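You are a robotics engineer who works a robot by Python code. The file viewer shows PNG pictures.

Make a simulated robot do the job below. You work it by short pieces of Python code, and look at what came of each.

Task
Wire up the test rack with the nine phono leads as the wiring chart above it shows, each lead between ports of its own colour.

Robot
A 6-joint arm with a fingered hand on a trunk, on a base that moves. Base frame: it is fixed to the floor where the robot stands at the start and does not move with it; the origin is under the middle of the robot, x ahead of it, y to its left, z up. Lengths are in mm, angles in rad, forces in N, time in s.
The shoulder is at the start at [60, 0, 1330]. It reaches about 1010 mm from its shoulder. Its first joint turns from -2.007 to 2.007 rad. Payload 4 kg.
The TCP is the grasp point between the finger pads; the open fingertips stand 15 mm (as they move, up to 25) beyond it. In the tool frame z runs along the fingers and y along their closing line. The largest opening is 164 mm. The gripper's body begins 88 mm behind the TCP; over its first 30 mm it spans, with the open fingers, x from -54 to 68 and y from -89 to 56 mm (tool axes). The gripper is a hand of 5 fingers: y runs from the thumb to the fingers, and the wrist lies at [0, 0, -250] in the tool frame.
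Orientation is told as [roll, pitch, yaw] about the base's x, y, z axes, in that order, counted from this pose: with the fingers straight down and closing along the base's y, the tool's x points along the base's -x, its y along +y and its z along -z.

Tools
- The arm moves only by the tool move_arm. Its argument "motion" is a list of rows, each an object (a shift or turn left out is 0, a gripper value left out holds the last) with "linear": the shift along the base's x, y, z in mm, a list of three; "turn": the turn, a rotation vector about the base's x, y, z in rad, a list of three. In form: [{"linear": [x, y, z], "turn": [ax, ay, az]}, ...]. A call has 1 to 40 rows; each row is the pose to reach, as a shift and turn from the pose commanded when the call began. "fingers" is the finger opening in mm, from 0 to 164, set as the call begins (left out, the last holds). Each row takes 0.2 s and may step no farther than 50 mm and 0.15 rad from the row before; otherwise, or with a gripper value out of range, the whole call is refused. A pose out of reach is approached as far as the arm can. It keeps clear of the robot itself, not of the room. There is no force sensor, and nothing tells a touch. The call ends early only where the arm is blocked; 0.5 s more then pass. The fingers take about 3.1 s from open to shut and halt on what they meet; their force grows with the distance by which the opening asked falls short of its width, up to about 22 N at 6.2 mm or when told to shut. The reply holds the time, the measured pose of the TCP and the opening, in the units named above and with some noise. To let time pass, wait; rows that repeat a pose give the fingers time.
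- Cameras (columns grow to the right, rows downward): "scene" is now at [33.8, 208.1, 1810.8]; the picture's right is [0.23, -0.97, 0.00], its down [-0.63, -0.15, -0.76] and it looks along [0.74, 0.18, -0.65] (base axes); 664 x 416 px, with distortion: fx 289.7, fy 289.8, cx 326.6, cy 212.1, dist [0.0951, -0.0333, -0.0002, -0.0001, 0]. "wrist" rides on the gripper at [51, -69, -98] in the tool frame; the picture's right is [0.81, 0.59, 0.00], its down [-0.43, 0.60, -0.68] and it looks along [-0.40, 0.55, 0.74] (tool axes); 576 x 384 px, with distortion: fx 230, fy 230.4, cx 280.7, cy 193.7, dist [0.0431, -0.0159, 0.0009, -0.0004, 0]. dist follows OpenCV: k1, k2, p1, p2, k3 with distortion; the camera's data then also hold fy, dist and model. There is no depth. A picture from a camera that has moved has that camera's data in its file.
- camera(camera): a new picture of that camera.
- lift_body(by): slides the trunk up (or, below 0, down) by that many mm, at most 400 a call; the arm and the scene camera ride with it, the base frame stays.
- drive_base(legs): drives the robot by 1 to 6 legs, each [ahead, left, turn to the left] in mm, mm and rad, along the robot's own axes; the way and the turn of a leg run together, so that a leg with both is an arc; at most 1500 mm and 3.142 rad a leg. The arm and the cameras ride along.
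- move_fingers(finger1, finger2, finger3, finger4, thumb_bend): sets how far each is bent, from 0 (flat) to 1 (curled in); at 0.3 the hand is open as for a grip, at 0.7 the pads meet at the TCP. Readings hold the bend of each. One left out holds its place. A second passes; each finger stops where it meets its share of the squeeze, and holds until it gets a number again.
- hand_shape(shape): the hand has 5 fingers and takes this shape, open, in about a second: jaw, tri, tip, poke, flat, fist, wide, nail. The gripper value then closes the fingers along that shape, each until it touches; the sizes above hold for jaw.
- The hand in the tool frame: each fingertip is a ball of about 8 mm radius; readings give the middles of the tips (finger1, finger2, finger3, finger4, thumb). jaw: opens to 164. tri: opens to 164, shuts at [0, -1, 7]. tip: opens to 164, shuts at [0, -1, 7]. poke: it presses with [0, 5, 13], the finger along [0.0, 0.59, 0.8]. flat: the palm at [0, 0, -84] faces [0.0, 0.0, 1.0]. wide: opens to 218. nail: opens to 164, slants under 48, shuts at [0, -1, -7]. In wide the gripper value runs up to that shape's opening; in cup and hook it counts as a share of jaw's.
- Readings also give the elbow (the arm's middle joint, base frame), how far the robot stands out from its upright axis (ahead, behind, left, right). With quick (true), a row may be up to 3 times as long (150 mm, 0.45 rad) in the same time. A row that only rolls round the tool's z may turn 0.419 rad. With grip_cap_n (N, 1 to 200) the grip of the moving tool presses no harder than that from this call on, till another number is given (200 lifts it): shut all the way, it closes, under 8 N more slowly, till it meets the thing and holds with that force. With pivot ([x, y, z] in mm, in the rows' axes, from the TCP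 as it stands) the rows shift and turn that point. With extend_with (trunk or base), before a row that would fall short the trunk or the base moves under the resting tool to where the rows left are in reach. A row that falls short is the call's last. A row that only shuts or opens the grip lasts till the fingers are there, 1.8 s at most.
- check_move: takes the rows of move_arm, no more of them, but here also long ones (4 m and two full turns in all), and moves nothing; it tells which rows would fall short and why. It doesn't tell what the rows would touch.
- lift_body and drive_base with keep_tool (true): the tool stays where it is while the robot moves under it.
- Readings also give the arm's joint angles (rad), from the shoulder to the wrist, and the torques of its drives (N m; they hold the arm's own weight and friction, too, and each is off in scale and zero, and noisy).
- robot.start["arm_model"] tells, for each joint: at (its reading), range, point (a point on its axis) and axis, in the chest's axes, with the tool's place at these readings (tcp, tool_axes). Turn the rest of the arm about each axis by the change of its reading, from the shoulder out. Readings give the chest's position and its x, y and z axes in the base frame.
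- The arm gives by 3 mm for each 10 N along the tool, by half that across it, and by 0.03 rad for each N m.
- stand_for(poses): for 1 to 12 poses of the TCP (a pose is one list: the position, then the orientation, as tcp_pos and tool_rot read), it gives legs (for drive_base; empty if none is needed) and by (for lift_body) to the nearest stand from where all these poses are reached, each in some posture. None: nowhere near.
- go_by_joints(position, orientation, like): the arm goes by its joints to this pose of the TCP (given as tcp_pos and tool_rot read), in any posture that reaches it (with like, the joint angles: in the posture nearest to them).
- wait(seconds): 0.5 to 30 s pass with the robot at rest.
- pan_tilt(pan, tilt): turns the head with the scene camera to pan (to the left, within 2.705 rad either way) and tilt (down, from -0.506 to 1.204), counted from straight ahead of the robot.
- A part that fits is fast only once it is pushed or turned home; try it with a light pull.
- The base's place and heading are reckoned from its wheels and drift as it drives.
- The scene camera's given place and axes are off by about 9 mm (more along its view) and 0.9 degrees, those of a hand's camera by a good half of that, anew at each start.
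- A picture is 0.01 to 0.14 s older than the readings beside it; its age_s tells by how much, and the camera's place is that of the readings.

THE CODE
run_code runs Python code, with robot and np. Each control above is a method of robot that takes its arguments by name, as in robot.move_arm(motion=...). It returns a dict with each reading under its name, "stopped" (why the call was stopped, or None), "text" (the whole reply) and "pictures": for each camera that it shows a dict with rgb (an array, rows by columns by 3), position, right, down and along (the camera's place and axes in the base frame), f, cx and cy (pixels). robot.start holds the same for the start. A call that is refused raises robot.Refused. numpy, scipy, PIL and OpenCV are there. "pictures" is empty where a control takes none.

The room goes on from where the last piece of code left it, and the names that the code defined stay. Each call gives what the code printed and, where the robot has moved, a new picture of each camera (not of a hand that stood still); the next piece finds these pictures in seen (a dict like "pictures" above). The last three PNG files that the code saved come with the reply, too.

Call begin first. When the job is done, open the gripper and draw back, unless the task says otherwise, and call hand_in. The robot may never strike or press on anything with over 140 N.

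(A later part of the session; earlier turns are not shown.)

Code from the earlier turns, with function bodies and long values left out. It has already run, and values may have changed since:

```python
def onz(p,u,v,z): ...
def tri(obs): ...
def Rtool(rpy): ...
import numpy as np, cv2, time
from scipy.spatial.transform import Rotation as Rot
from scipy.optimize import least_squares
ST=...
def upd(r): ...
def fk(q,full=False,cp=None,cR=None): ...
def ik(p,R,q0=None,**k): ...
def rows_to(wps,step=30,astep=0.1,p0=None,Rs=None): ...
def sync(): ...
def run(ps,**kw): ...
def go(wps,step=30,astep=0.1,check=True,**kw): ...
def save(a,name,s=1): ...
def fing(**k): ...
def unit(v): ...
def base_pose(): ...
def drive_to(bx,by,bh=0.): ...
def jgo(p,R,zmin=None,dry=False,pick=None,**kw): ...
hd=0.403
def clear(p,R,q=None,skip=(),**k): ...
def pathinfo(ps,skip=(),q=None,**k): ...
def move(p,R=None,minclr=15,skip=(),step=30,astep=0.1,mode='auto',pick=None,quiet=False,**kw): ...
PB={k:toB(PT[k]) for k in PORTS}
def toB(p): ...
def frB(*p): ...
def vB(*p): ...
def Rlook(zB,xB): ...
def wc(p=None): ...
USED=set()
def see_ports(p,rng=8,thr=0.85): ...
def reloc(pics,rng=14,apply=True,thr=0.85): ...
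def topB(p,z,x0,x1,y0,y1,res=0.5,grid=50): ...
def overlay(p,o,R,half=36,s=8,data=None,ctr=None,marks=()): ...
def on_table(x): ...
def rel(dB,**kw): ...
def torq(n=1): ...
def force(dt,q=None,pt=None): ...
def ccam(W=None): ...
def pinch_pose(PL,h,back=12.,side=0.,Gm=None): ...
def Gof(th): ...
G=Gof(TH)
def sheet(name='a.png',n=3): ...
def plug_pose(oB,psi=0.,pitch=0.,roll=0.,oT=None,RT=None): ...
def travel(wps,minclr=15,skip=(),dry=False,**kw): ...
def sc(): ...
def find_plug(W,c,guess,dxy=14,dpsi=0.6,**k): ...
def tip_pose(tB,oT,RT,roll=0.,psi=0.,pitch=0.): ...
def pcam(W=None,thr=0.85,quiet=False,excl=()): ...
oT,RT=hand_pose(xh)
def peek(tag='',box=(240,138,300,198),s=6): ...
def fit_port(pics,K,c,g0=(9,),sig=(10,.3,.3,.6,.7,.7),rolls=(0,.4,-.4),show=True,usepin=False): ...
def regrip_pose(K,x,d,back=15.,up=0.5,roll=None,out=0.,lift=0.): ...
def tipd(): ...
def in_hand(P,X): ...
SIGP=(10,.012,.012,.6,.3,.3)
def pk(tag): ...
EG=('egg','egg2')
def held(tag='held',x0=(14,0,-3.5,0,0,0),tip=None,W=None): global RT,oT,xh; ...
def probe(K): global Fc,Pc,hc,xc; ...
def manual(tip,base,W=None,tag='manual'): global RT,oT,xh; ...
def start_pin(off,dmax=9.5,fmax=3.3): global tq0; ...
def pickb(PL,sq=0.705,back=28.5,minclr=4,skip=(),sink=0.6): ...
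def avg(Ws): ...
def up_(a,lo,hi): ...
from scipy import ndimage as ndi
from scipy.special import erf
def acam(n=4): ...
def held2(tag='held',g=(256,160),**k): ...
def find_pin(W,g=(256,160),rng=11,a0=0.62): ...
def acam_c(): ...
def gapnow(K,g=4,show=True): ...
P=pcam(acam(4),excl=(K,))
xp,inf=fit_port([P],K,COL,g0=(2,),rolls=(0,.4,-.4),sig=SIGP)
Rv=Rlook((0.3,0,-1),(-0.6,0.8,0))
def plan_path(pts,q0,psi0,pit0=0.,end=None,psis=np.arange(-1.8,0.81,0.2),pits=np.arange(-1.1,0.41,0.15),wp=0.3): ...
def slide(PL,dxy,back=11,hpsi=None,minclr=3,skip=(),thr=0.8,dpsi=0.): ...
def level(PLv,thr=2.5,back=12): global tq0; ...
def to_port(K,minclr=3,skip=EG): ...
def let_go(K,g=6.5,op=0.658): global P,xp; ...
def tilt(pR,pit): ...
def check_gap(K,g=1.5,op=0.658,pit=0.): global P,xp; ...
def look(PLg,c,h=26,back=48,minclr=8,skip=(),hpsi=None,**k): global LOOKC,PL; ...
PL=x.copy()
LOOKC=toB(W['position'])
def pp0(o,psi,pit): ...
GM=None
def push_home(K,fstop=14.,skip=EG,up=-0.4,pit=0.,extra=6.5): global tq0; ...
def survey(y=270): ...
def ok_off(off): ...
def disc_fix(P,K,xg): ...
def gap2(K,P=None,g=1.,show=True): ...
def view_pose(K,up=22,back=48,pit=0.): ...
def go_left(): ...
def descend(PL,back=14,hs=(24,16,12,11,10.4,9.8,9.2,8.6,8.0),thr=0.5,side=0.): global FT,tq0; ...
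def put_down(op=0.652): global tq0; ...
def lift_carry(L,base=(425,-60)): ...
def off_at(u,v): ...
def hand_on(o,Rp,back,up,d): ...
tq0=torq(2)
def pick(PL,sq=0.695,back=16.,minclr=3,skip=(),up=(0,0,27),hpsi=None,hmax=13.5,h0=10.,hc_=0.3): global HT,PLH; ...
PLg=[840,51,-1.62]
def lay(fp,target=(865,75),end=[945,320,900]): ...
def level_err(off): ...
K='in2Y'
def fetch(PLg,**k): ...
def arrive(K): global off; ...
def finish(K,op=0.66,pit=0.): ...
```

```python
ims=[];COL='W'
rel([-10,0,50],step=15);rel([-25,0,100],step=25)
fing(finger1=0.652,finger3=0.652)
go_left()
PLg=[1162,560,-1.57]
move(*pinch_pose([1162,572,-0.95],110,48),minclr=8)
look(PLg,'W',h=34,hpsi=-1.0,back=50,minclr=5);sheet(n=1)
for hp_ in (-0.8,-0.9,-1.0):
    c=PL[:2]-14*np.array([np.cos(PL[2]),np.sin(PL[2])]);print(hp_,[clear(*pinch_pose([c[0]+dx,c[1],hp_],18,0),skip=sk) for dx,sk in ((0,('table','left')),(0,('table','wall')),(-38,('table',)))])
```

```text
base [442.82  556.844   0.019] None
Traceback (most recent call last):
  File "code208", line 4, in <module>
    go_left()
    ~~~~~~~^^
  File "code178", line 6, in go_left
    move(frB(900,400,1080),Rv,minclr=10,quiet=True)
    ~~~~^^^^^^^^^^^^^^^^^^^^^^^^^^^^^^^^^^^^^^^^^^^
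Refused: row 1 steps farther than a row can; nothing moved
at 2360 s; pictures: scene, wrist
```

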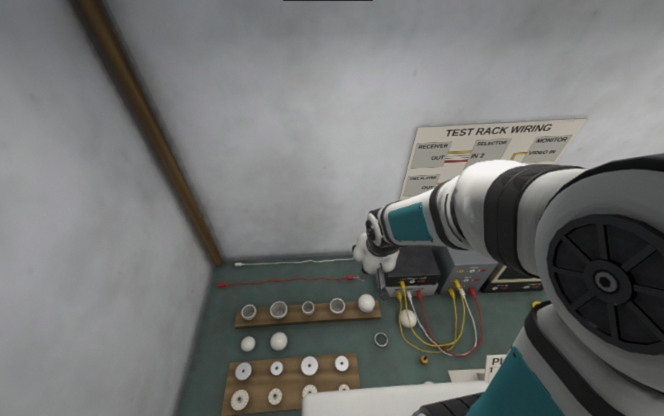

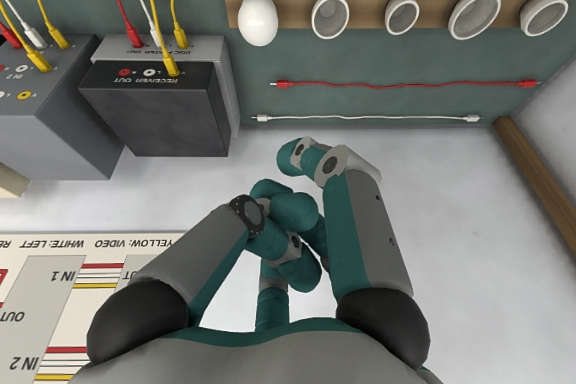

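```python
print(ST.q,toB(ST.p),toB(ST.cmdp),Rot.from_matrix(ST.R@ST.cmdR.T).magnitude())
print(ST.r['text'][:900])
ps=rows_to([(frB(900,400,1080),Rv)]);print(len(ps),np.linalg.norm(ps[0][0]-ST.cmdp),pathinfo(ps))
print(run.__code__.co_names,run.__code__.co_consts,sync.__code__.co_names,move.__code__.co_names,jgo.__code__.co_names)
```

```text
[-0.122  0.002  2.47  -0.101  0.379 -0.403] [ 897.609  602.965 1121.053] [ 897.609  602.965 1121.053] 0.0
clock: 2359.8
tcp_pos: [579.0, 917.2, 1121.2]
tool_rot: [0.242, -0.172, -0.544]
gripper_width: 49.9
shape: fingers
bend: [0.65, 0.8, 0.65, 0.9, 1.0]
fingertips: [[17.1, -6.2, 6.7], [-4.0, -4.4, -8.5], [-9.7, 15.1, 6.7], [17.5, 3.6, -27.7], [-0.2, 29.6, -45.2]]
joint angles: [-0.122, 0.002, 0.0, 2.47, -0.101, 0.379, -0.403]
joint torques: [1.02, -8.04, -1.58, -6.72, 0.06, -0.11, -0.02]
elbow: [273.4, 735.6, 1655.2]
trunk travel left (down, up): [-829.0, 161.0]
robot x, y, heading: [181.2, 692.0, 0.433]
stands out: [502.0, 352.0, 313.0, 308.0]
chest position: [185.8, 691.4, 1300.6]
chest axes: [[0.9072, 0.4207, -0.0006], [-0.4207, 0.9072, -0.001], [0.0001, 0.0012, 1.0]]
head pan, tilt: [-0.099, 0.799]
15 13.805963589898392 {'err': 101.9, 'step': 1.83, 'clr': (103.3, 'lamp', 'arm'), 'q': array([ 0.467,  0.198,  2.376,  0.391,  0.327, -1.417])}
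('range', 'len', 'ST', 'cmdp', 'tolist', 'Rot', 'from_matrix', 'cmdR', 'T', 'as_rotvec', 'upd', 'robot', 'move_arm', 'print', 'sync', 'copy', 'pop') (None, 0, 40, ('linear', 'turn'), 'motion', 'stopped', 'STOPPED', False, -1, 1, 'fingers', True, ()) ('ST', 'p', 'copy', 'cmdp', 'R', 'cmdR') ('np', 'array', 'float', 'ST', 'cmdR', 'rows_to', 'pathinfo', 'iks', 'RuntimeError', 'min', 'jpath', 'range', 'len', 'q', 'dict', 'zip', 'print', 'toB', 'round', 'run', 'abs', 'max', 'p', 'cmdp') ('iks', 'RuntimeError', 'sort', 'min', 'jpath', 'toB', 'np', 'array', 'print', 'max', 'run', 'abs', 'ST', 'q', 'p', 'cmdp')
at 2360 s; pictures: none, as the robot has not moved
```

```python
def go_left(drive=True):
    if drive:
        move(frB(900,base_pose()[1]+40,1130),Rv,minclr=10,quiet=True)
        drive_to(455,560,0)
    move(frB(960,520,1090),Rv,minclr=10,quiet=True);move(frB(920,380,1080),Rv,minclr=10,quiet=True)
    print(reloc([wc(acam(3))]),np.round(base_pose(),3))
    move(frB(1070,680,1020),Rlook((0.0,0,-1),(-0.6,0.8,0)),minclr=10,quiet=True)
    W1=ccam(acam(2));save(topB(W1,765,980,1210,480,1150,0.6,50),'b.png')
go_left(False)
PLg=[1162,560,-1.57]
move(*pinch_pose([1162,572,-0.95],110,48),minclr=8)
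look(PLg,'W',h=34,hpsi=-1.0,back=50,minclr=5);sheet(n=1)
for hp_ in (-0.8,-0.9,-1.0):
    c=PL[:2]-14*np.array([np.cos(PL[2]),np.sin(PL[2])]);print(hp_,[clear(*pinch_pose([c[0]+dx,c[1],hp_],18,0),skip=sk) for dx,sk in ((0,('table','left')),(0,('table','wall')),(-38,('table',)))])
```

```text
Traceback (most recent call last):
  File "code210", line 9, in <module>
    go_left(False)
    ~~~~~~~^^^^^^^
  File "code210", line 5, in go_left
    move(frB(960,520,1090),Rv,minclr=10,quiet=True);move(frB(920,380,1080),Rv,minclr=10,quiet=True)
    ~~~~^^^^^^^^^^^^^^^^^^^^^^^^^^^^^^^^^^^^^^^^^^^
Refused: row 1 steps farther than a row can; nothing moved
at 2360 s; pictures: scene, wrist
```

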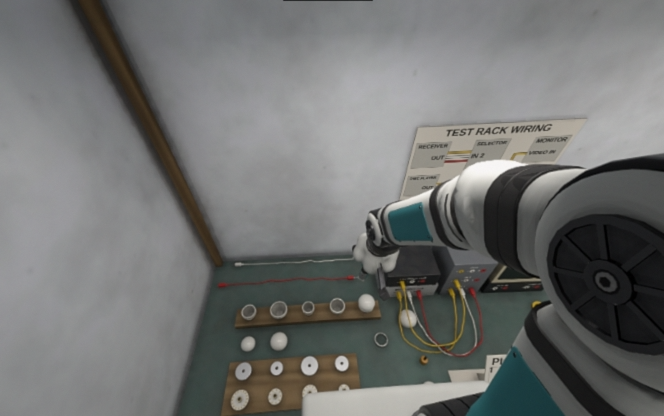

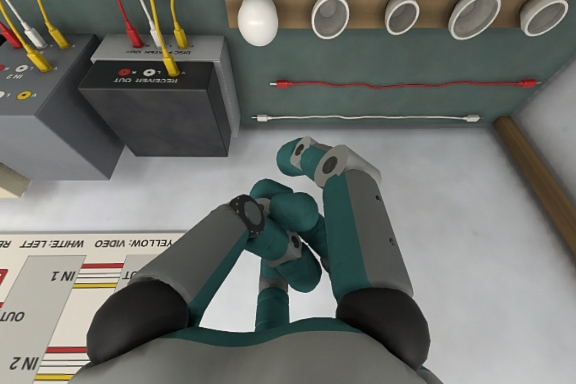

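```python
f=fk(ST.q);print(f[0]-ST.p,Rot.from_matrix(f[1]@ST.R.T).magnitude())
print([k for k in vars(ST)]);print(getattr(ST,'cp',None),getattr(ST,'cR',None))
ps=rows_to([(frB(960,520,1090),Rv)]);q=ST.q.copy()
for p,R in ps:
    q,e=ik(p,R,q)[:2];print(toB(p).round(),q.round(2),round(e,1))
print(Rv.round(2),ST.cmdR.round(2),hd)
```

```text
[-0.963 -1.74   0.56 ] 1.4829676153374893
['r', 'p', 'R', 'q', 'cp', 'cR', 'tq', 'tips', 'bend', 'cmdp', 'cmdR']
[ 185.8  691.4 1300.6] [[ 0.907 -0.421  0.   ]
 [ 0.421  0.907  0.001]
 [-0.001 -0.001  1.   ]]
[ 902.  597. 1119.] [-0.49  0.1   2.57 -1.91  0.72  0.46] 85.3
[ 906.  592. 1117.] [-0.45  0.1   2.57 -1.86  0.66  0.47] 67.1
[ 910.  586. 1115.] [-0.41  0.1   2.57 -1.81  0.61  0.47] 48.7
[ 914.  581. 1113.] [-0.37  0.1   2.57 -1.75  0.56  0.46] 30.2
[ 918.  575. 1111.] [-0.32  0.1   2.57 -1.67  0.51  0.44] 11.5
[ 923.  570. 1109.] [-0.28  0.11  2.55 -1.59  0.46  0.4 ] 0.0
[ 927.  564. 1107.] [-0.24  0.11  2.53 -1.48  0.41  0.35] 0.0
[ 931.  559. 1104.] [-0.19  0.12  2.5  -1.35  0.36  0.27] 0.0
[ 935.  553. 1102.] [-0.15  0.13  2.47 -1.19  0.33  0.17] 0.0
[ 939.  548. 1100.] [-0.1   0.14  2.44 -1.    0.3   0.03] 0.0
[ 943.  542. 1098.] [-0.06  0.15  2.41 -0.78  0.28 -0.14] 0.0
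[ 948.  537. 1096.] [-0.02  0.17  2.38 -0.54  0.27 -0.32] 0.0
[ 952.  531. 1094.] [ 0.03  0.19  2.35 -0.31  0.28 -0.5 ] 0.0
[ 956.  526. 1092.] [ 0.07  0.21  2.32 -0.1   0.3  -0.65] 0.0
[ 960.  520. 1090.] [ 0.11  0.23  2.29  0.07  0.33 -0.77] 0.0
[[-0.83  0.49  0.26]
 [ 0.53  0.84  0.11]
 [-0.17  0.23 -0.96]] [[-0.42 -0.42  0.8 ]
 [-0.69  0.72  0.01]
 [-0.58 -0.55 -0.6 ]] 0.41406395412521546
at 2360 s; pictures: none, as the robot has not moved
```

```python
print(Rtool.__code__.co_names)
R0=np.diag([-1.,1,-1]);upd(robot.wait(seconds=0.5));sync()
f=fk(ST.q);print(f[0]-ST.p,Rot.from_matrix(f[1]@ST.R.T).magnitude(),Rot.from_matrix(Rv@ST.R.T).magnitude())
import dis,types
def gl(co):
    s={i.argval for i in dis.get_instructions(co) if i.opname=='LOAD_GLOBAL'}
    for c in co.co_consts:
        if isinstance(c,types.CodeType):s|=gl(c)
    return s
dep={}
for n_,v_ in list(globals().items()):
    if isinstance(v_,types.FunctionType) and v_.__code__.co_filename in('<string>',) or (isinstance(v_,types.FunctionType) and v_.__code__.co_filename.startswith('code')):
        for g_ in gl(v_.__code__):
            if g_ in globals() and not callable(globals()[g_]) and not isinstance(globals()[g_],types.ModuleType):dep.setdefault(g_,[]).append(n_)
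print({k:v[:4] for k,v in dep.items()})
```

```text
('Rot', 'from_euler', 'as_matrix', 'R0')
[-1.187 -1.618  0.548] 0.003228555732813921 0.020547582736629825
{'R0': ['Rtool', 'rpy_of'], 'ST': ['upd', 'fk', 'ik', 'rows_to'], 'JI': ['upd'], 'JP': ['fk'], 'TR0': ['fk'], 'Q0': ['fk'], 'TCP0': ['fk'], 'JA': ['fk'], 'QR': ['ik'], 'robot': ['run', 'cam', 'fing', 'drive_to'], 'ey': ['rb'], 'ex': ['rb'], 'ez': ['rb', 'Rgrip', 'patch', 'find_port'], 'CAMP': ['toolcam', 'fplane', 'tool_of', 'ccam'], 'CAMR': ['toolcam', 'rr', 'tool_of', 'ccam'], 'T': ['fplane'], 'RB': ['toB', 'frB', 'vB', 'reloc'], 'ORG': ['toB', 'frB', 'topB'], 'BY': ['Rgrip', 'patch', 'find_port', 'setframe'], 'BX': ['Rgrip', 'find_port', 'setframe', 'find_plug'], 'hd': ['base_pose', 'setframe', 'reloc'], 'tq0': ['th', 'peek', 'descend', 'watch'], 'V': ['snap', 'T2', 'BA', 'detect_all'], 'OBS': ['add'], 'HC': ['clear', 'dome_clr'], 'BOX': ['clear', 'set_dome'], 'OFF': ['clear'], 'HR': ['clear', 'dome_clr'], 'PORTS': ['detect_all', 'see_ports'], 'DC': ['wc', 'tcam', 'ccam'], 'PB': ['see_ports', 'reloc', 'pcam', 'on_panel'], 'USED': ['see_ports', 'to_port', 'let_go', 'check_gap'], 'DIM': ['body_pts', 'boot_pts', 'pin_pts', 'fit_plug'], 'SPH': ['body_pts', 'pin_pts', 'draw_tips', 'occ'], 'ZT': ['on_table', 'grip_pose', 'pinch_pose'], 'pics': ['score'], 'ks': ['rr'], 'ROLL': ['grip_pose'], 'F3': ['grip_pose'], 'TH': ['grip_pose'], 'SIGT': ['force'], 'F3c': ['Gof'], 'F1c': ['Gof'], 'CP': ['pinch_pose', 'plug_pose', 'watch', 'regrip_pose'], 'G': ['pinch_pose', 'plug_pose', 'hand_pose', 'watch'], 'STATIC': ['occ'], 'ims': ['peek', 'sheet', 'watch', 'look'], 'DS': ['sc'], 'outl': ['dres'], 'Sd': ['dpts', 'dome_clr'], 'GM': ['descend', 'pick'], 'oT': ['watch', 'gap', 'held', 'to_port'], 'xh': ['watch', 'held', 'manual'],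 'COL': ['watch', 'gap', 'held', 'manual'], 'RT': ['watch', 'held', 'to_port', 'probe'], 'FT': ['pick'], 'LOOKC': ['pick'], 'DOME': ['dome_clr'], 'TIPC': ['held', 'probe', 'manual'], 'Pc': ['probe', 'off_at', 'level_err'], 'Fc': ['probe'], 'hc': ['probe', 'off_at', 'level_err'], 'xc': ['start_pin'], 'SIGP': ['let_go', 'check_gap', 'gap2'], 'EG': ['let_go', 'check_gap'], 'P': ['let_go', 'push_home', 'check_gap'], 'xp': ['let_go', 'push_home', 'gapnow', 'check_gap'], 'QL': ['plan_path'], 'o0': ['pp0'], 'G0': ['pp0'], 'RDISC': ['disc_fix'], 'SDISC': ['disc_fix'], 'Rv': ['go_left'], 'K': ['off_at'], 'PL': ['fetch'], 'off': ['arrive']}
at 2360 s; pictures: scene, wrist
```

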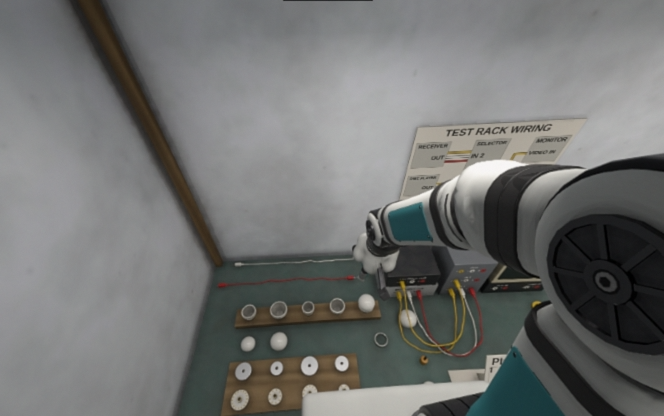

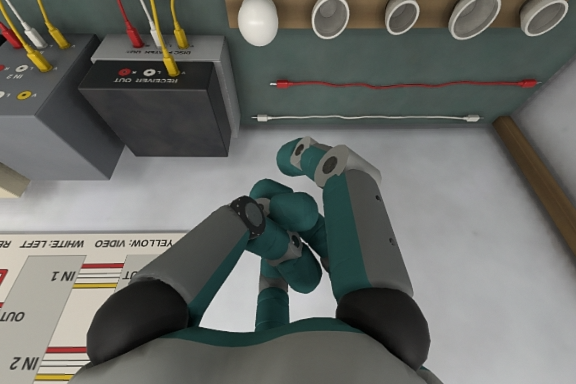

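```python
ims=[];go_left(False)
PLg=[1162,560,-1.57]
move(*pinch_pose([1162,572,-0.95],110,48),minclr=8)
look(PLg,'W',h=34,hpsi=-1.0,back=50,minclr=5);sheet(n=1)
for hp_ in (-0.8,-0.9,-1.0):
    c=PL[:2]-14*np.array([np.cos(PL[2]),np.sin(PL[2])]);print(hp_,[clear(*pinch_pose([c[0]+dx,c[1],hp_],18,0),skip=sk) for dx,sk in ((0,('table','left')),(0,('table','wall')),(-38,('table',)))])
```

```text
reloc [['outR', 'outW', 'outY', 'in2R', 'in2W', 'recR', 'recW', 'auxW', 'tapW']] shift [-0.3 -7.9 -1.5  0.8] rms 0.29
[-0.297 -7.946 -1.529  0.751] [443.391 565.2     0.018]
move [1133.8  611.4  877.9] {'err': 0.0, 'step': 0.12, 'clr': (33.2, 'wall', 8), 'q': array([-0.291,  1.14 ,  1.509, -1.232,  0.67 , -0.181])}
plug [1164.58  562.76   -1.56] {'n': 75, 'inl': 70, 'med': 0.26, 'pin': 0, 'po': np.float64(0.0), 's': 0.68}
-0.8 [(5.9, 'wall', 10), (0.3, 'left', 4), (0.3, 'left', 4)]
-0.9 [(4.5, 'wall', 10), (9.2, 'left', 4), (9.2, 'left', 4)]
-1.0 [(0.3, 'wall', 8), (18.3, 'left', 4), (18.3, 'left', 4)]
at 2372 s; pictures: scene, wrist, b.png, a.png
```

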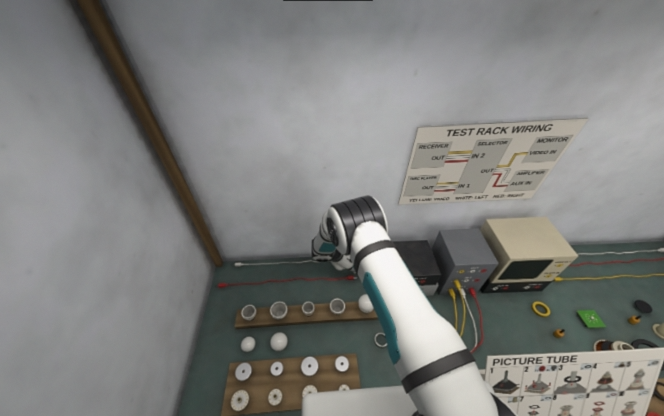

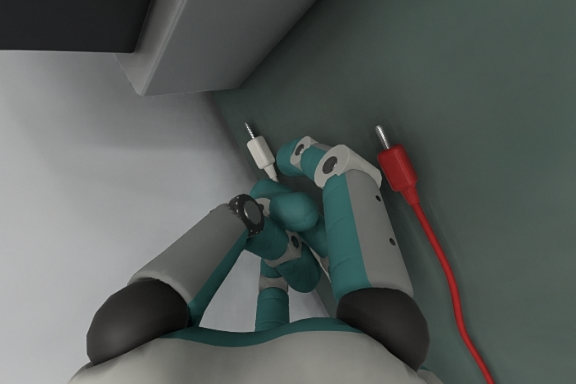

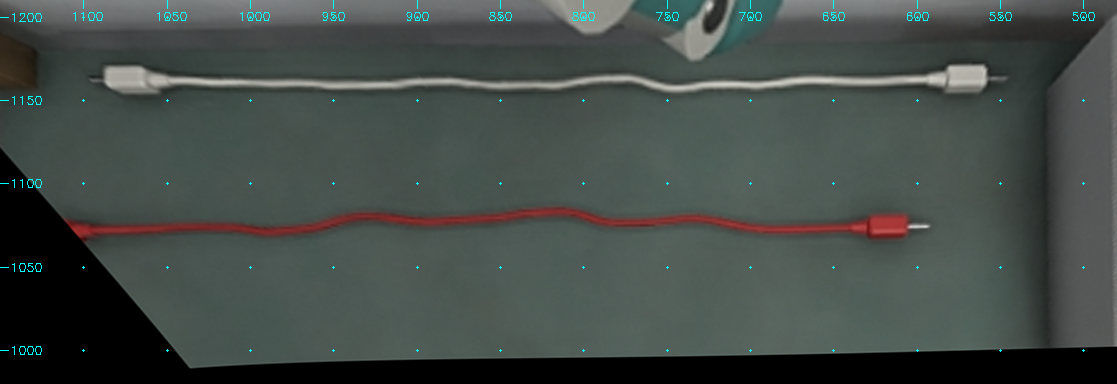

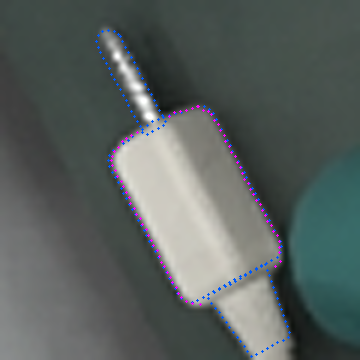

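```python
ims=[]
def slide(PL,dxy,back=11,hpsi=None,minclr=3,skip=(),thr=0.8,dpsi=0.,sq=0.688):
    PLh=np.array(PL,float)
    if hpsi is not None:
        c=PLh[:2]-back*np.array([np.cos(PL[2]),np.sin(PL[2])]);PLh=np.r_[c+back*np.array([np.cos(hpsi),np.sin(hpsi)]),hpsi]
    fing(finger1=sq,finger3=sq);fing(finger1=sq,finger3=sq)
    move(*pinch_pose(PLh,34,back,Gm=GM),skip=('table',)+skip,minclr=minclr,step=8)
    hh=descend(PLh,back,hs=(32,26,24,23,22,21,20,19,18,17,16,15,14,13),thr=thr);pk('press')
    go([pinch_pose(PLh+[dxy[0],dxy[1],dpsi],hh-0.2,back,Gm=GM)],step=3);torq();pk('slid')
    rel([0,0,14],step=6);fing(finger1=0.648,finger3=0.648)
GM=Gof(np.radians(47));PLs=np.array([1162.8,562.3,-1.56])
c=PLs[:2]-13*np.array([np.cos(PLs[2]),np.sin(PLs[2])]);print([clear(*pinch_pose([c[0]+dx,c[1],-0.85],18,0,Gm=GM),skip=sk) for dx,sk in ((0,('table','left')),(0,('table','wall')),(-38,('table',)))])
slide(PLs,(-40,0),back=13,hpsi=-0.85,sq=0.692);GM=None
look([1126,563,-1.45],'W',hpsi=-1.3,h=30,minclr=5);sheet(n=3)
```

```text
[(8.8, 'wall', 14), (15.5, 'left', 4), (15.5, 'left', 4)]
move [1161.6  576.5  801.8] {'err': 0.0, 'step': 0.07, 'clr': (8.8, 'wall', 14), 'q': array([-0.254,  1.388,  1.339, -1.594,  0.719,  0.046])}
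touch at 22 [ 0.1 -0.3  1.5]
press F [ 0.7 -0.2  1. ] [ 8.9 -2.9  6.1 -5.9  7.8  7.3]
slid F [0.5 0.5 0.4] [ 9.7 -3.5  6.6 -6.3  7.6  6.6]
plug [1136.51  551.93   -2.2 ] {'n': 26, 'inl': 13, 'med': 0.57, 'pin': 0, 'po': np.float64(0.0), 's': 0.32}
at 2390 s; pictures: scene, wrist, a.png
```

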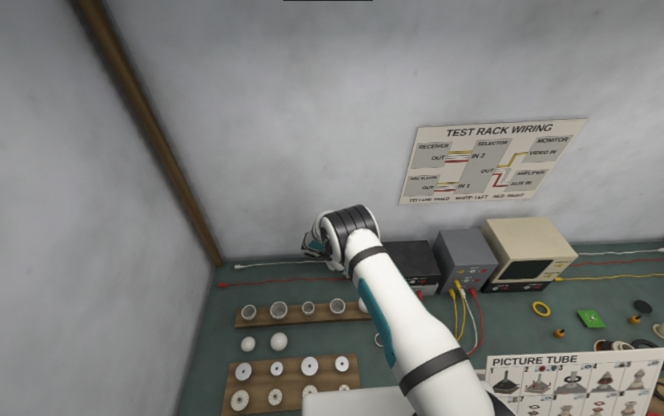

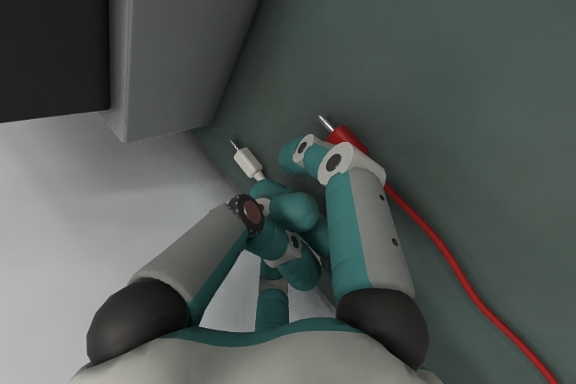

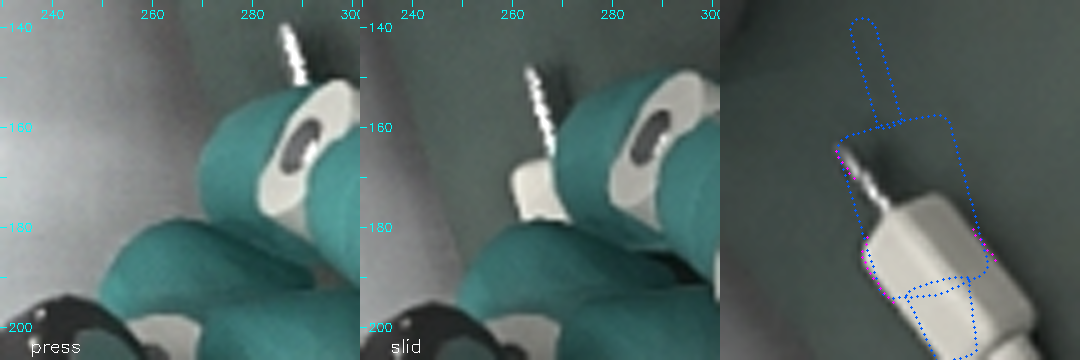

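```python
ims=[];W=ccam(acam(2));g=toB(onz(W,239.5,151,766));print(g)
x,inf,data=find_plug(W,'W',[g[0],g[1],-1.6],usepin=False,dxy=8);print(x,inf);ims.append(overlay(W,*on_table(x),half=36,s=5,data=data))
if inf['inl']>55:
    GM=Gof(np.radians(43));PLs=x+[-2,-0.5,0]
    slide(PLs,(1123-PLs[0],0),back=12,hpsi=-1.2,thr=1.2);GM=None
    look([1125,x[1],-1.6],'W',hpsi=-1.4,h=30,minclr=5)
sheet(n=4)
```

```text
[1145.245  560.691  767.382]
[1147.632  559.907   -1.595] {'n': 71, 'inl': 69, 'med': 0.28, 'pin': 0, 'po': np.float64(0.0), 's': 0.52}
move [1145.5  572.4  801.9] {'err': 0.1, 'step': 0.03, 'clr': (10.1, 'wall', 8), 'q': array([-0.263,  1.435,  1.159, -1.12 ,  0.854, -0.128])}
touch at 23 [-0.3  0.1  1.6]
press F [-0.5  0.1  1.5] [ 7.8 -1.8  5.9 -8.2 10.4  6.1]
slid F [0.4 0.4 0.7] [12.3 -4.   7.1 -8.2 10.4  6.1]
plug [1126.33  564.5    -1.77] {'n': 74, 'inl': 65, 'med': 0.25, 'pin': 0, 'po': np.float64(0.0), 's': 0.62}
at 2405 s; pictures: scene, wrist, a.png
```

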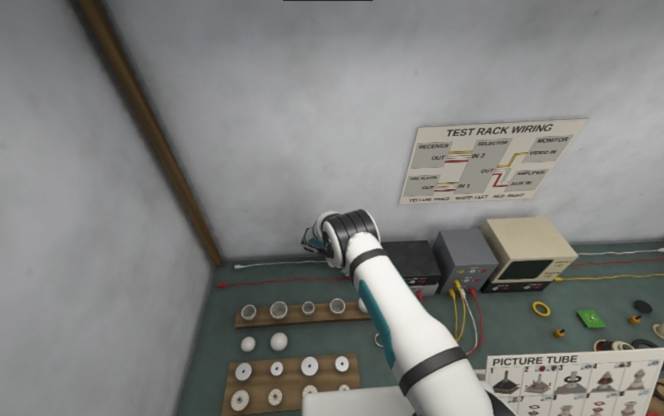

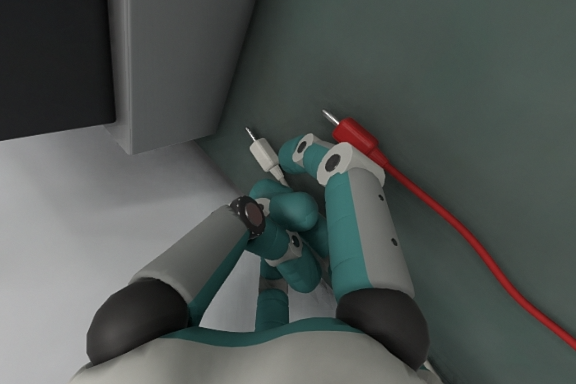

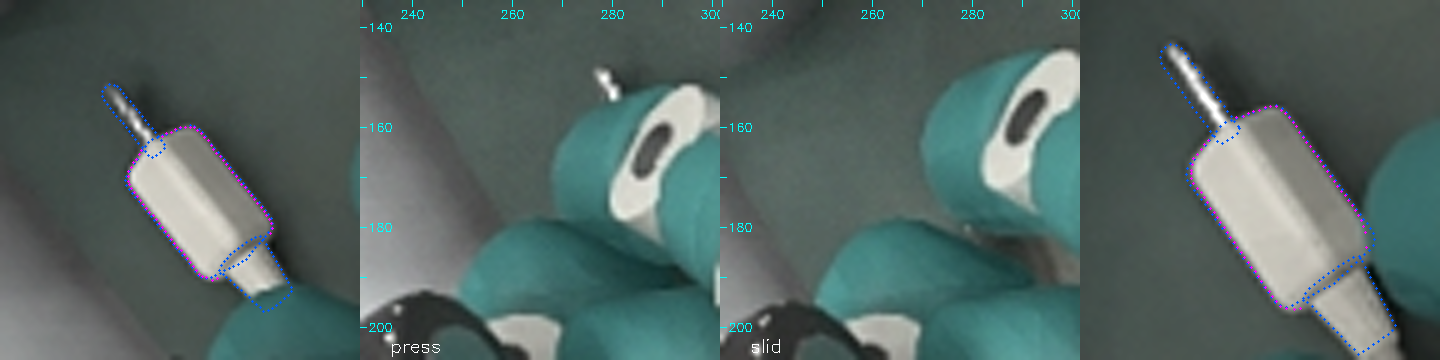

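```python
ims=[]
def pick(PL,sq=0.695,back=16.,minclr=3,skip=(),up=(0,0,27),hpsi=None,hmax=13.5,h0=10.,hc_=0.3,hexp=None):
    """hexp: expected touch height (corrects the look before going down)"""
    global PLH,HT
    def hp(PL):
        PLh=np.array(PL,float)
        if hpsi is not None:
            c=PLh[:2]-back*np.array([np.cos(PL[2]),np.sin(PL[2])]);PLh=np.r_[c+back*np.array([np.cos(hpsi),np.sin(hpsi)]),hpsi]
        return PLh
    def shf(h_): return (np.array(PL[:2])-LOOKC[:2])*(-(h_-h0)/(LOOKC[2]-766))
    s0=shf(h0 if hexp is None else hexp);PLh=hp(np.array(PL)+[*s0,0])
    move(*pinch_pose(PLh,28,back,Gm=GM),skip=('table',)+skip,minclr=minclr,quiet=True)
    hs=[27,19]+list(np.arange(hmax+1.5,3,-0.65))
    hh=descend(PLh,back,hs=hs,thr=0.7);peek('down')
    if hh>hmax: raise RuntimeError('touched early')
    hh=hh+min(0.8,(FT[2]-0.8)/3.5);sh=shf(hh)
    if np.linalg.norm(sh-s0)>0.9:
        go([pinch_pose(PLh,hh+2,back,Gm=GM)]);PLh=hp(np.array(PL)+[*sh,0]);go([pinch_pose(PLh,hh+2,back,Gm=GM)]);print('shift',(sh-s0).round(1))
    go([pinch_pose(PLh,hh+1.2,back,Gm=GM)]);fing(finger1=0.668,finger3=0.668);go([pinch_pose(PLh,hh+hc_,back,Gm=GM)]);torq();print('before shut',force(ST.tq-tq0).round(1))
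    fing(finger1=sq,finger3=sq);peek('shut');PLH,HT=PLh,hh
    rel([up[0]*.1,up[1]*.1,3]);rel(up,step=6);torq();peek('up');print('tipd',round(tipd(),1))
pick(PL,hpsi=-1.53,back=15,hmax=15.5,hexp=13.5,up=(-8,0,27));held2(g=(253,156));sheet(n=4)
```

```text
touch at 11.2 [0.6 0.  2.6]
down F [ 0.8 -0.3  2.8] [ 20.6  -5.9   6.  -11.   16.    7.1]
shift [ 1.5 -1. ]
before shut [-0.3  0.4  0.5]
shut F [0.3 0.2 2.5] [11.6 -4.8  9.6 -7.5  9.9  8.4]
up F [0.1 0.2 0.1] [14.8 -3.5  9.  -5.9 10.4  7.9]
tipd 25.0
pin [255.1 149.9] {'s': 0.083, 'amp': 0.135, 'rms': 1.56, 'ang': 0.81}
held [17.08  0.09 -2.66 -0.07 -0.1  -0.03] [15.76 -0.05 -3.42 -0.01 -0.14 -0.16] {'n': 21, 'inl': 21, 'med': 0.15, 'pin': 0, 'po': np.float64(0.0)} tip px [256.4 151.2]
at 2426 s; pictures: scene, wrist, a.png
```

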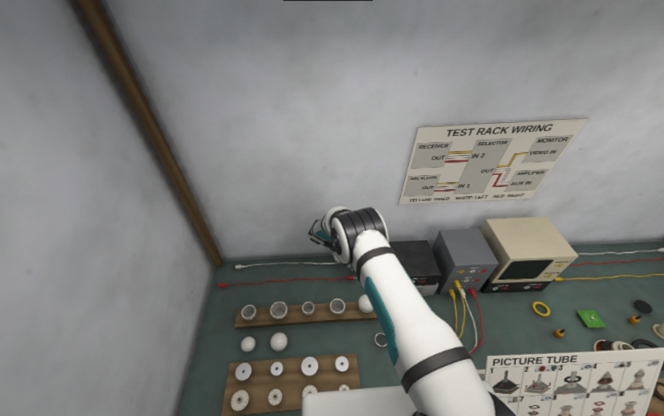

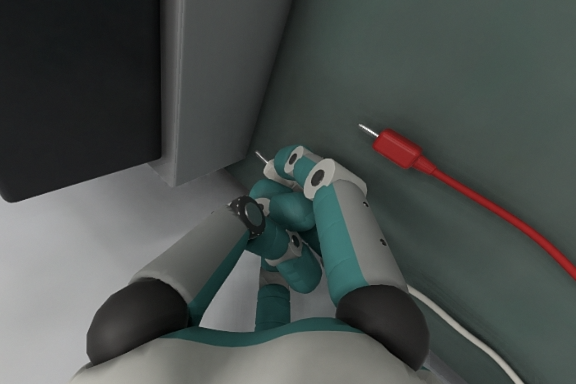

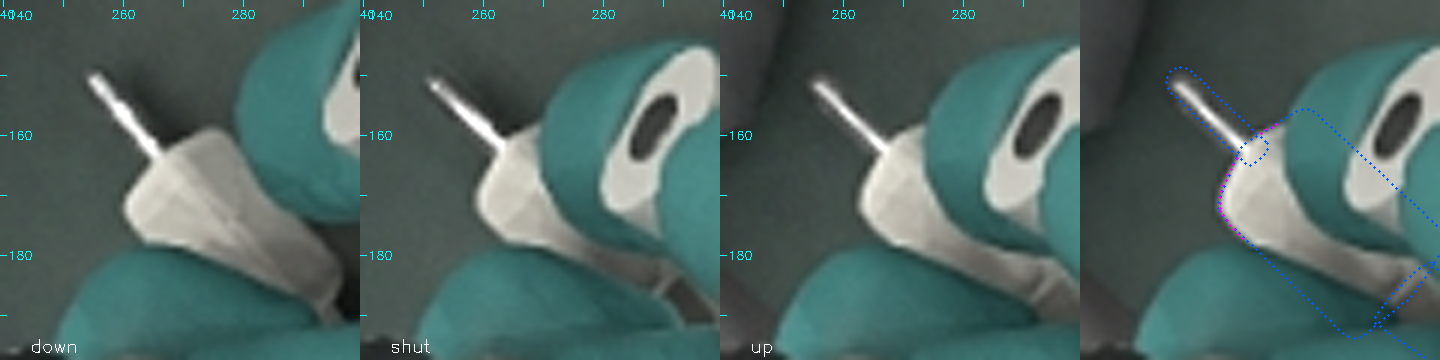

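```python
ims=[]
LIFT_W=[plug_pose([1115,620,900],-1.45,-0.05),plug_pose([1105,750,1100],-1.2,-0.1),plug_pose([1085,770,1270],-0.95,-0.15),plug_pose([1050,700,1385],-0.85,-0.2),plug_pose([895,600,1385],-1.0,-0.25)]
travel(LIFT_W,dry=True,skip=('table',))
lift_carry(LIFT_W);sheet(n=3)
```

```text
44 rows {'err': 0.0, 'step': 0.06, 'clr': (17.9, 'wall', 0), 'q': array([-0.352, -0.267,  1.993, -0.415,  1.348, -1.063])}
22 rows {'err': 0.0, 'step': 0.05, 'clr': (17.9, 'wall', 0), 'q': array([-0.513,  0.783,  1.397, -0.617,  1.143, -0.467])}
1100 F [-1.   0.3  1. ] [14.8 -3.5  9.  -5.9 10.4  7.9]
24.9581649966499
20 rows {'err': 0.0, 'step': 0.05, 'clr': (53.9, 'wall', 8), 'q': array([-0.434,  0.197,  1.511, -0.459,  1.328, -1.122])}
1385 F [-4.2  0.5  4. ] [14.8 -3.5  9.  -5.9 10.4  7.9]
24.9581649966499
19 rows {'err': 0.1, 'step': 0.04, 'clr': (87.3, 'lamp', 'arm'), 'q': array([-0.352, -0.259,  1.989, -0.415,  1.345, -1.062])}
base [427.59  -47.822   0.022] None
driven F [-4.9  1.8  8.2] [14.8 -3.5  9.  -5.9 10.4  7.9]
24.9581649966499 [ 870.215   -0.713 1397.982] [-0.346 -0.253  1.984 -0.412  1.344 -1.068]
at 2447 s; pictures: scene, wrist, a.png
```

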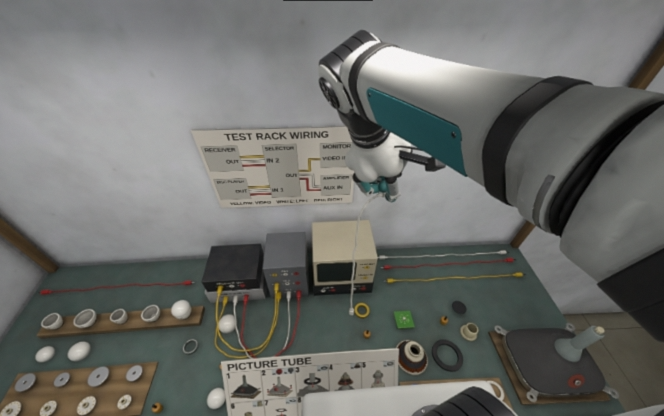

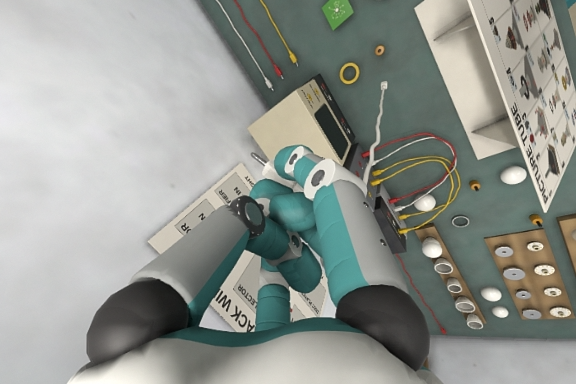

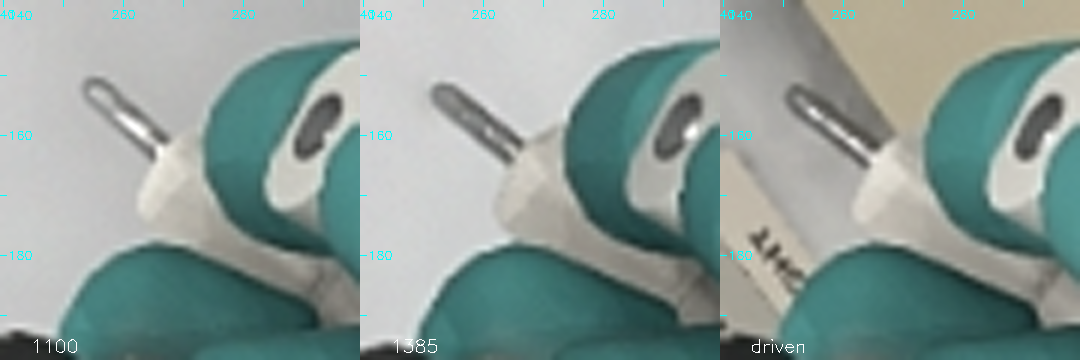

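```python
ims=[]
def find_pin(W,g=(256,160),rng=11,a0=0.62,mode='chroma'):
    im=W.get('f32',W['rgb'].astype(np.float32));L=im.mean(2)+3;f0=(im[...,0]-im[...,1])/L;bgL=np.median(L[int(g[1])-8:int(g[1])+14,int(g[0])-8:int(g[0])+6])
    if mode=='chroma':
        bad=((im[...,0]-im[...,2])/L>0.4)|(f0<-0.27)|(L>1.9*bgL);f=np.clip(f0,-.2,.05)
    else:
        bad=((im[...,0]-im[...,2])/L>0.45)|(f0<-0.3);r_=np.log(L/bgL)
        f=-0.12+(np.clip(r_,-.2,.7)*0.2 if mode=='bright' else np.clip(-r_,-.1,.3)*0.45)
    bad=ndi.binary_opening(bad,np.ones((2,2)));fs=ndi.gaussian_filter(f,0.7);bs=ndi.gaussian_filter(bad.astype(float),1.0)
    U,Vv=np.meshgrid(np.arange(g[0]-rng,g[0]+rng+.1,.5),np.arange(g[1]-rng,g[1]+rng+.1,.5));best=None
    for a in a0+np.arange(-.6,.61,.1):
        d=np.array([np.cos(a),np.sin(a)]);n=np.array([-d[1],d[0]])
        def m(pts,F=fs): return np.mean([ndi.map_coordinates(F,[Vv+s*d[1]+t*n[1],U+s*d[0]+t*n[0]],order=1) for s,t in pts],0)
        i1=m([(s,0) for s in(2,3,4)]);i2=m([(s,0) for s in(5,6,7,8)]);o1=m([(s,4.5) for s in(1,3,5,7)]);o2=m([(s,-4.5) for s in(1,3,5,7)]);o3=m([(-2.5,0),(-2,2),(-2,-2)])
        S=np.minimum(i1,i2)*.5+(i1+i2)/4-(np.maximum(np.maximum(o1,o2),o3)+(o1+o2+o3)/3)/2-0.4*m([(s,t) for s in(-2,1,4,7) for t in(-4,0,4)],bs)
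        k=np.unravel_index(S.argmax(),S.shape)
        if best is None or S[k]>best[0]:best=(S[k],U[k],Vv[k],a)
    s0,u,v,a=best;Y,X=np.mgrid[int(v)-14:int(v)+15,int(u)-14:int(u)+15]
    s=(X-u)*np.cos(a)+(Y-v)*np.sin(a);t=-(X-u)*np.sin(a)+(Y-v)*np.cos(a);mk=(s>-4)&(s<10)&(np.abs(t)<5.5)&(bs[Y,X]<.03);X,Y=X[mk],Y[mk];z=f[Y,X]
    def res(x):
        s=(X-x[0])*np.cos(x[2])+(Y-x[1])*np.sin(x[2]);t=-(X-x[0])*np.sin(x[2])+(Y-x[1])*np.cos(x[2]);w=2.25
        dd=np.hypot(np.minimum(s-w,0),t)-w;return np.r_[(x[3]+(x[4]+x[5]*s)*.5*(1-erf(dd/(1.6 if mode=='chroma' else 0.9)))-z)/.01,x[5]/.004,(x[0]-u)/2,(x[1]-v)/2,(x[2]-a)/.3]
    r=least_squares(res,[u,v,a,-.12,.1,0],loss='soft_l1');x=r.x
    return x[:2],x[:2]+10*np.array([np.cos(x[2]),np.sin(x[2])]),dict(s=round(float(s0),3),amp=round(float(x[4]),3),rms=round(float(np.sqrt(np.mean(r.fun**2))),2),ang=round(float(x[2]),2))
Wc=ccam();S=sc();X,e=tri([(Wc,384,86),(S,351,313)]);fp=toB(X);print(fp,e)
lay(fp,target=(870,95))
print(reloc([wc(acam(3))]))
held2(g=(251,155),mode='bright');print('pitch/yaw',G.T@RT[:,0]);sheet(n=2)
```

```text
[839.676  44.429 925.339] [3.2, 3.2]
offset [ -36.   53. -459.]
45 rows {'err': 0.0, 'step': 0.04, 'clr': (43.4, 'left', 14), 'q': array([-0.917,  0.989,  1.746, -1.351,  0.639, -0.051])}
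laid F [-1.7  1.6  4. ] [14.8 -3.5  9.  -5.9 10.4  7.9]
24.9581649966499
reloc [['in2W']] shift [-3.6 13.4 -0.   0.1] rms 0.00
[-3.625 13.38  -0.045  0.071]
pin [248.9 148.2] {'s': 0.044, 'amp': 0.142, 'rms': 6.22, 'ang': 0.81}
held [19.61  0.31 -1.66  0.02 -0.13  0.06] [19.64  0.02 -3.06  0.04 -0.11 -0.05] {'n': 9, 'inl': 6, 'med': 0.34, 'pin': 0, 'po': np.float64(0.0)} tip px [250.  149.6]
pitch/yaw [ 0.992 -0.128  0.013]
at 2459 s; pictures: scene, wrist, a.png
```

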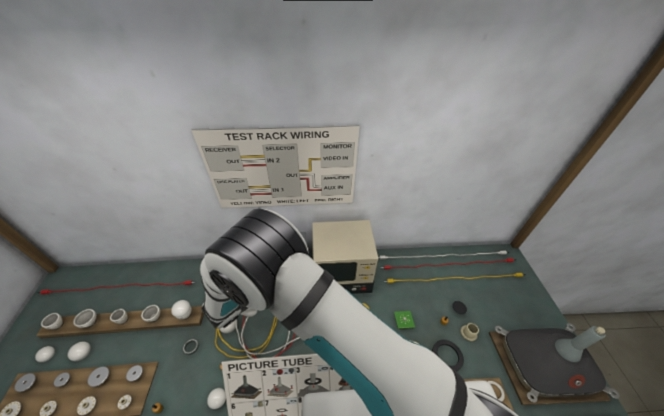

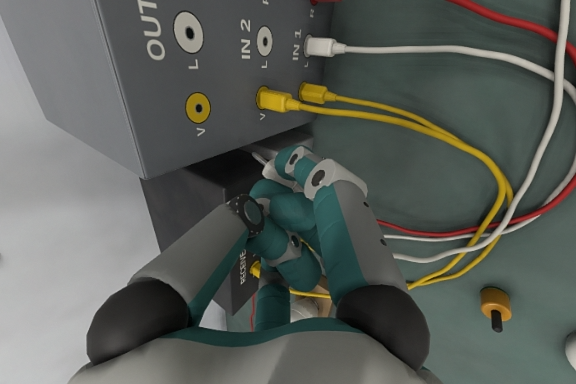

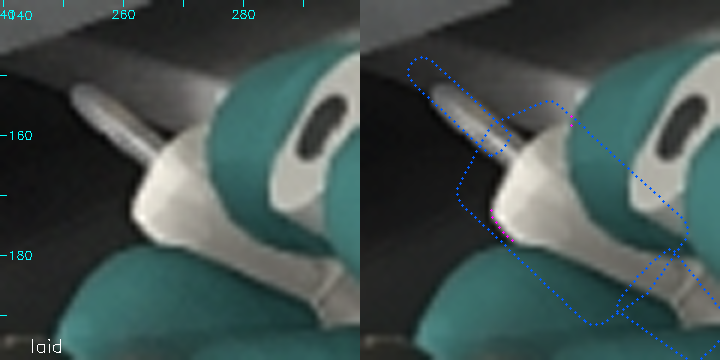

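```python
ims=[]
print(reloc([wc(acam(3))]))
rel([0,14,6],step=6)
held2(g=(252,153),mode='bright',rng=5);print('pitch/yaw',G.T@RT[:,0]);sheet(n=1)
```

```text
reloc [['outW', 'outY', 'in2W']] shift [ -1.   -0.2   0.9 -11.2] rms 0.22
[ -0.995  -0.207   0.914 -11.219]
pin [251.2 152.5] {'s': 0.144, 'amp': 0.169, 'rms': 3.63, 'ang': 0.6}
held [16.81 -0.21 -4.55  0.08 -0.04 -0.18] [15.63 -0.1  -3.88  0.12 -0.11 -0.13] {'n': 22, 'inl': 20, 'med': 0.18, 'pin': 0, 'po': np.float64(0.0)} tip px [252.8 153.6]
pitch/yaw [ 0.987 -0.097  0.132]
at 2460 s; pictures: scene, wrist, a.png
```

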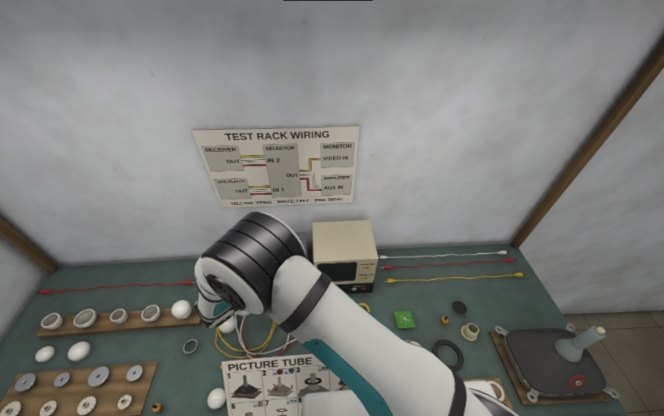

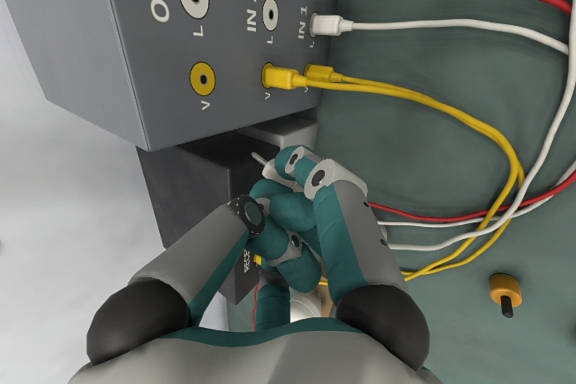

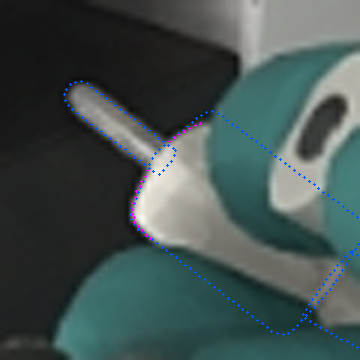

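```python
ims=[];K='recW'
travel([tip_pose([962,400,895],oT,RT,psi=-0.1),tip_pose([974,422,880],oT,RT)],minclr=4,skip=EG,vmax=10)
arrive(K);sheet(n=2)
```

```text
16 rows {'err': 0.1, 'step': 0.06, 'clr': (35.7, 'left', 16), 'q': array([-0.933,  1.078,  1.508, -1.141,  0.439, -0.612])}
there F [-0.4 -0.8  3. ] [14.8 -3.5  9.  -5.9 10.4  7.9]
pnp ['recR'] [ 1.4 -1.4  0.  -0.1 -0.1 -0. ] res 0.01
contact after 3.0 [-0.74 -0.11  0.4 ]
disc [ 0.   1.3 -1.6] 0.88 tip px [253.  153.8] offset [-1.6  2.6  4. ] model [-3.2 -0.9  8.4]
level err [-2.9  3.8]
at 2472 s; pictures: scene, wrist, a.png
```

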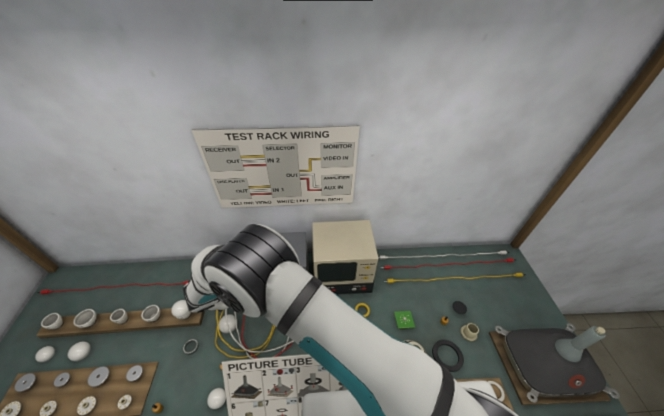

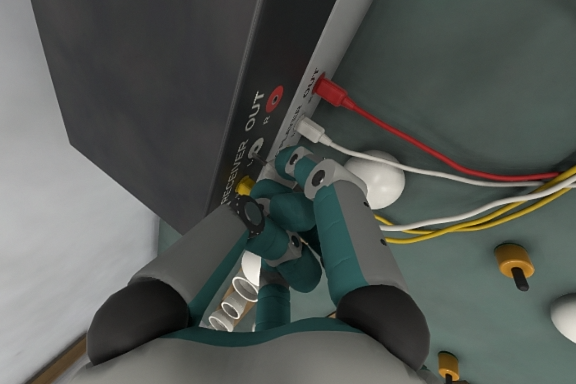

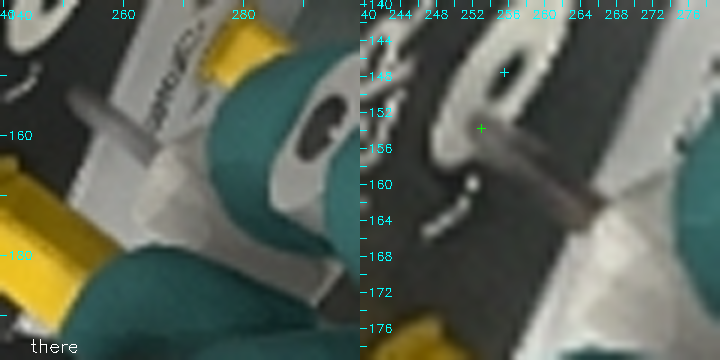

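```python
ims=[]
def insert(off,dmax=10,fmax=3.6):
    global DKIN
    dx=PB[K][0]-(toB(ST.cmdp+ST.cmdR@(oT+14*RT[:,0]))[0]+Fc[0]*0.5)
    d,F=start_pin(off,dmax=dmax,fmax=fmax)
    c=toB(ST.cmdp+ST.cmdR@ST.tips[[0,2]].mean(0));DKIN=np.r_[dx,(PB[K]-c+[0,0,4.5])[1:]];print('d kin',DKIN.round(1));return d,F
def port_view(K,g):
    P=pcam(acam(4),excl=tuple(USED)+(K,));P['tips']=ST.tips;npt=len([k for k in see_ports(P) if k not in USED and k!=K])
    x,inf=fit_port([P],K,K[-1],g0=(g,),rolls=(0,.4,-.4),sig=(10,.012,.012,.6,1.5,1.5),show=False)
    Q,dx,n,md=disc_fix(P,K,x*[1,0,0,1,1,1]);d=np.array(P['d'],float)
    if n>25 and md<0.2 and abs(dx[2]-8.3)<0.6: d=d-[0,dx[0],dx[1]];P=Q
    else: print('no rim fit',dx.round(2),n,md)
    r=unit(PB[K]-toB(P['position']));s=((DKIN-d)@r)*(0.9 if npt<2 else 0.5 if npt<4 else 0.25)
    P=dict(P);P['position']=P['position']+vB(r*s);P['d']=d+r*s
    x,inf=fit_port([P],K,K[-1],g0=(x[0],),rolls=(x[3],),sig=SIGP);print('gap',K,x.round(2),'inl',inf['inl'],'/',inf['n'],'rim',dx.round(1),'ports',npt,'along ray %.1f'%s,'d',P['d'].round(1))
    return P,x
def let_go(K,g=6.5,op=0.66):
    global P,xp
    fing(finger1=0.675,finger3=0.675);fing(finger1=op,finger3=op+0.003);peek('open')
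    rel([-6,0,1],step=6)
    move(*regrip_pose(K,np.array([g,0,0,0,0,0.]),DKIN,back=41,up=6,roll=0.),minclr=2,step=6,skip=EG,quiet=True)
    P,xp=port_view(K,g);xp[1:3]=0
def check_gap(K,g=1.2,op=0.66,pit=0.):
    global P,xp
    rel([-3,0,-0.8]);fing(finger1=op,finger3=op);rel([-5,0,1],step=6)
    move(*tilt(regrip_pose(K,np.array([g,0,0,0,0,0.]),DKIN,back=45,up=8,roll=0.),pit),minclr=2,step=6,skip=EG,quiet=True)
    P,xp=port_view(K,g)
RDISC,SDISC=8.3,0.5
d,F=insert(np.array([0,2.1,4.7]));sheet(n=4)
```

```text
2.0 F [-0.5 -0.3  0.2] [14.8 -3.5  9.  -5.9 10.4  7.9]
5.0 F [-3.3 -0.3  1.3] [15.  -1.7  8.9 -5.1 10.7  8.4]
6.5 F [-2.6 -0.1  0.5] [14.9 -0.9  9.2 -5.1 10.7  8.4]
-0.4:[ 0.3  0.1 -0.2] 0.8:[ 0.3  0.1 -0.4] 2.0:[-0.5 -0.3  0.2] 3.0:[-1.9 -0.2  0.7] 4.0:[-0.4 -0.1  0.3] 5.0:[-3.3 -0.3  1.3] 5.5:[-3.  -0.4  1.1] 6.0:[-2.5 -0.5  0.7] 6.5:[-3.6 -0.6  1.6] 6.5:[-3.8 -0.6  1.3]
6.5 F [-3.8 -0.6  1.3] [14.9 -0.9  9.2 -5.1 10.7  8.4]
d kin [ 3.3 -0.6 -0.8]
at 2495 s; pictures: scene, wrist, a.png
```

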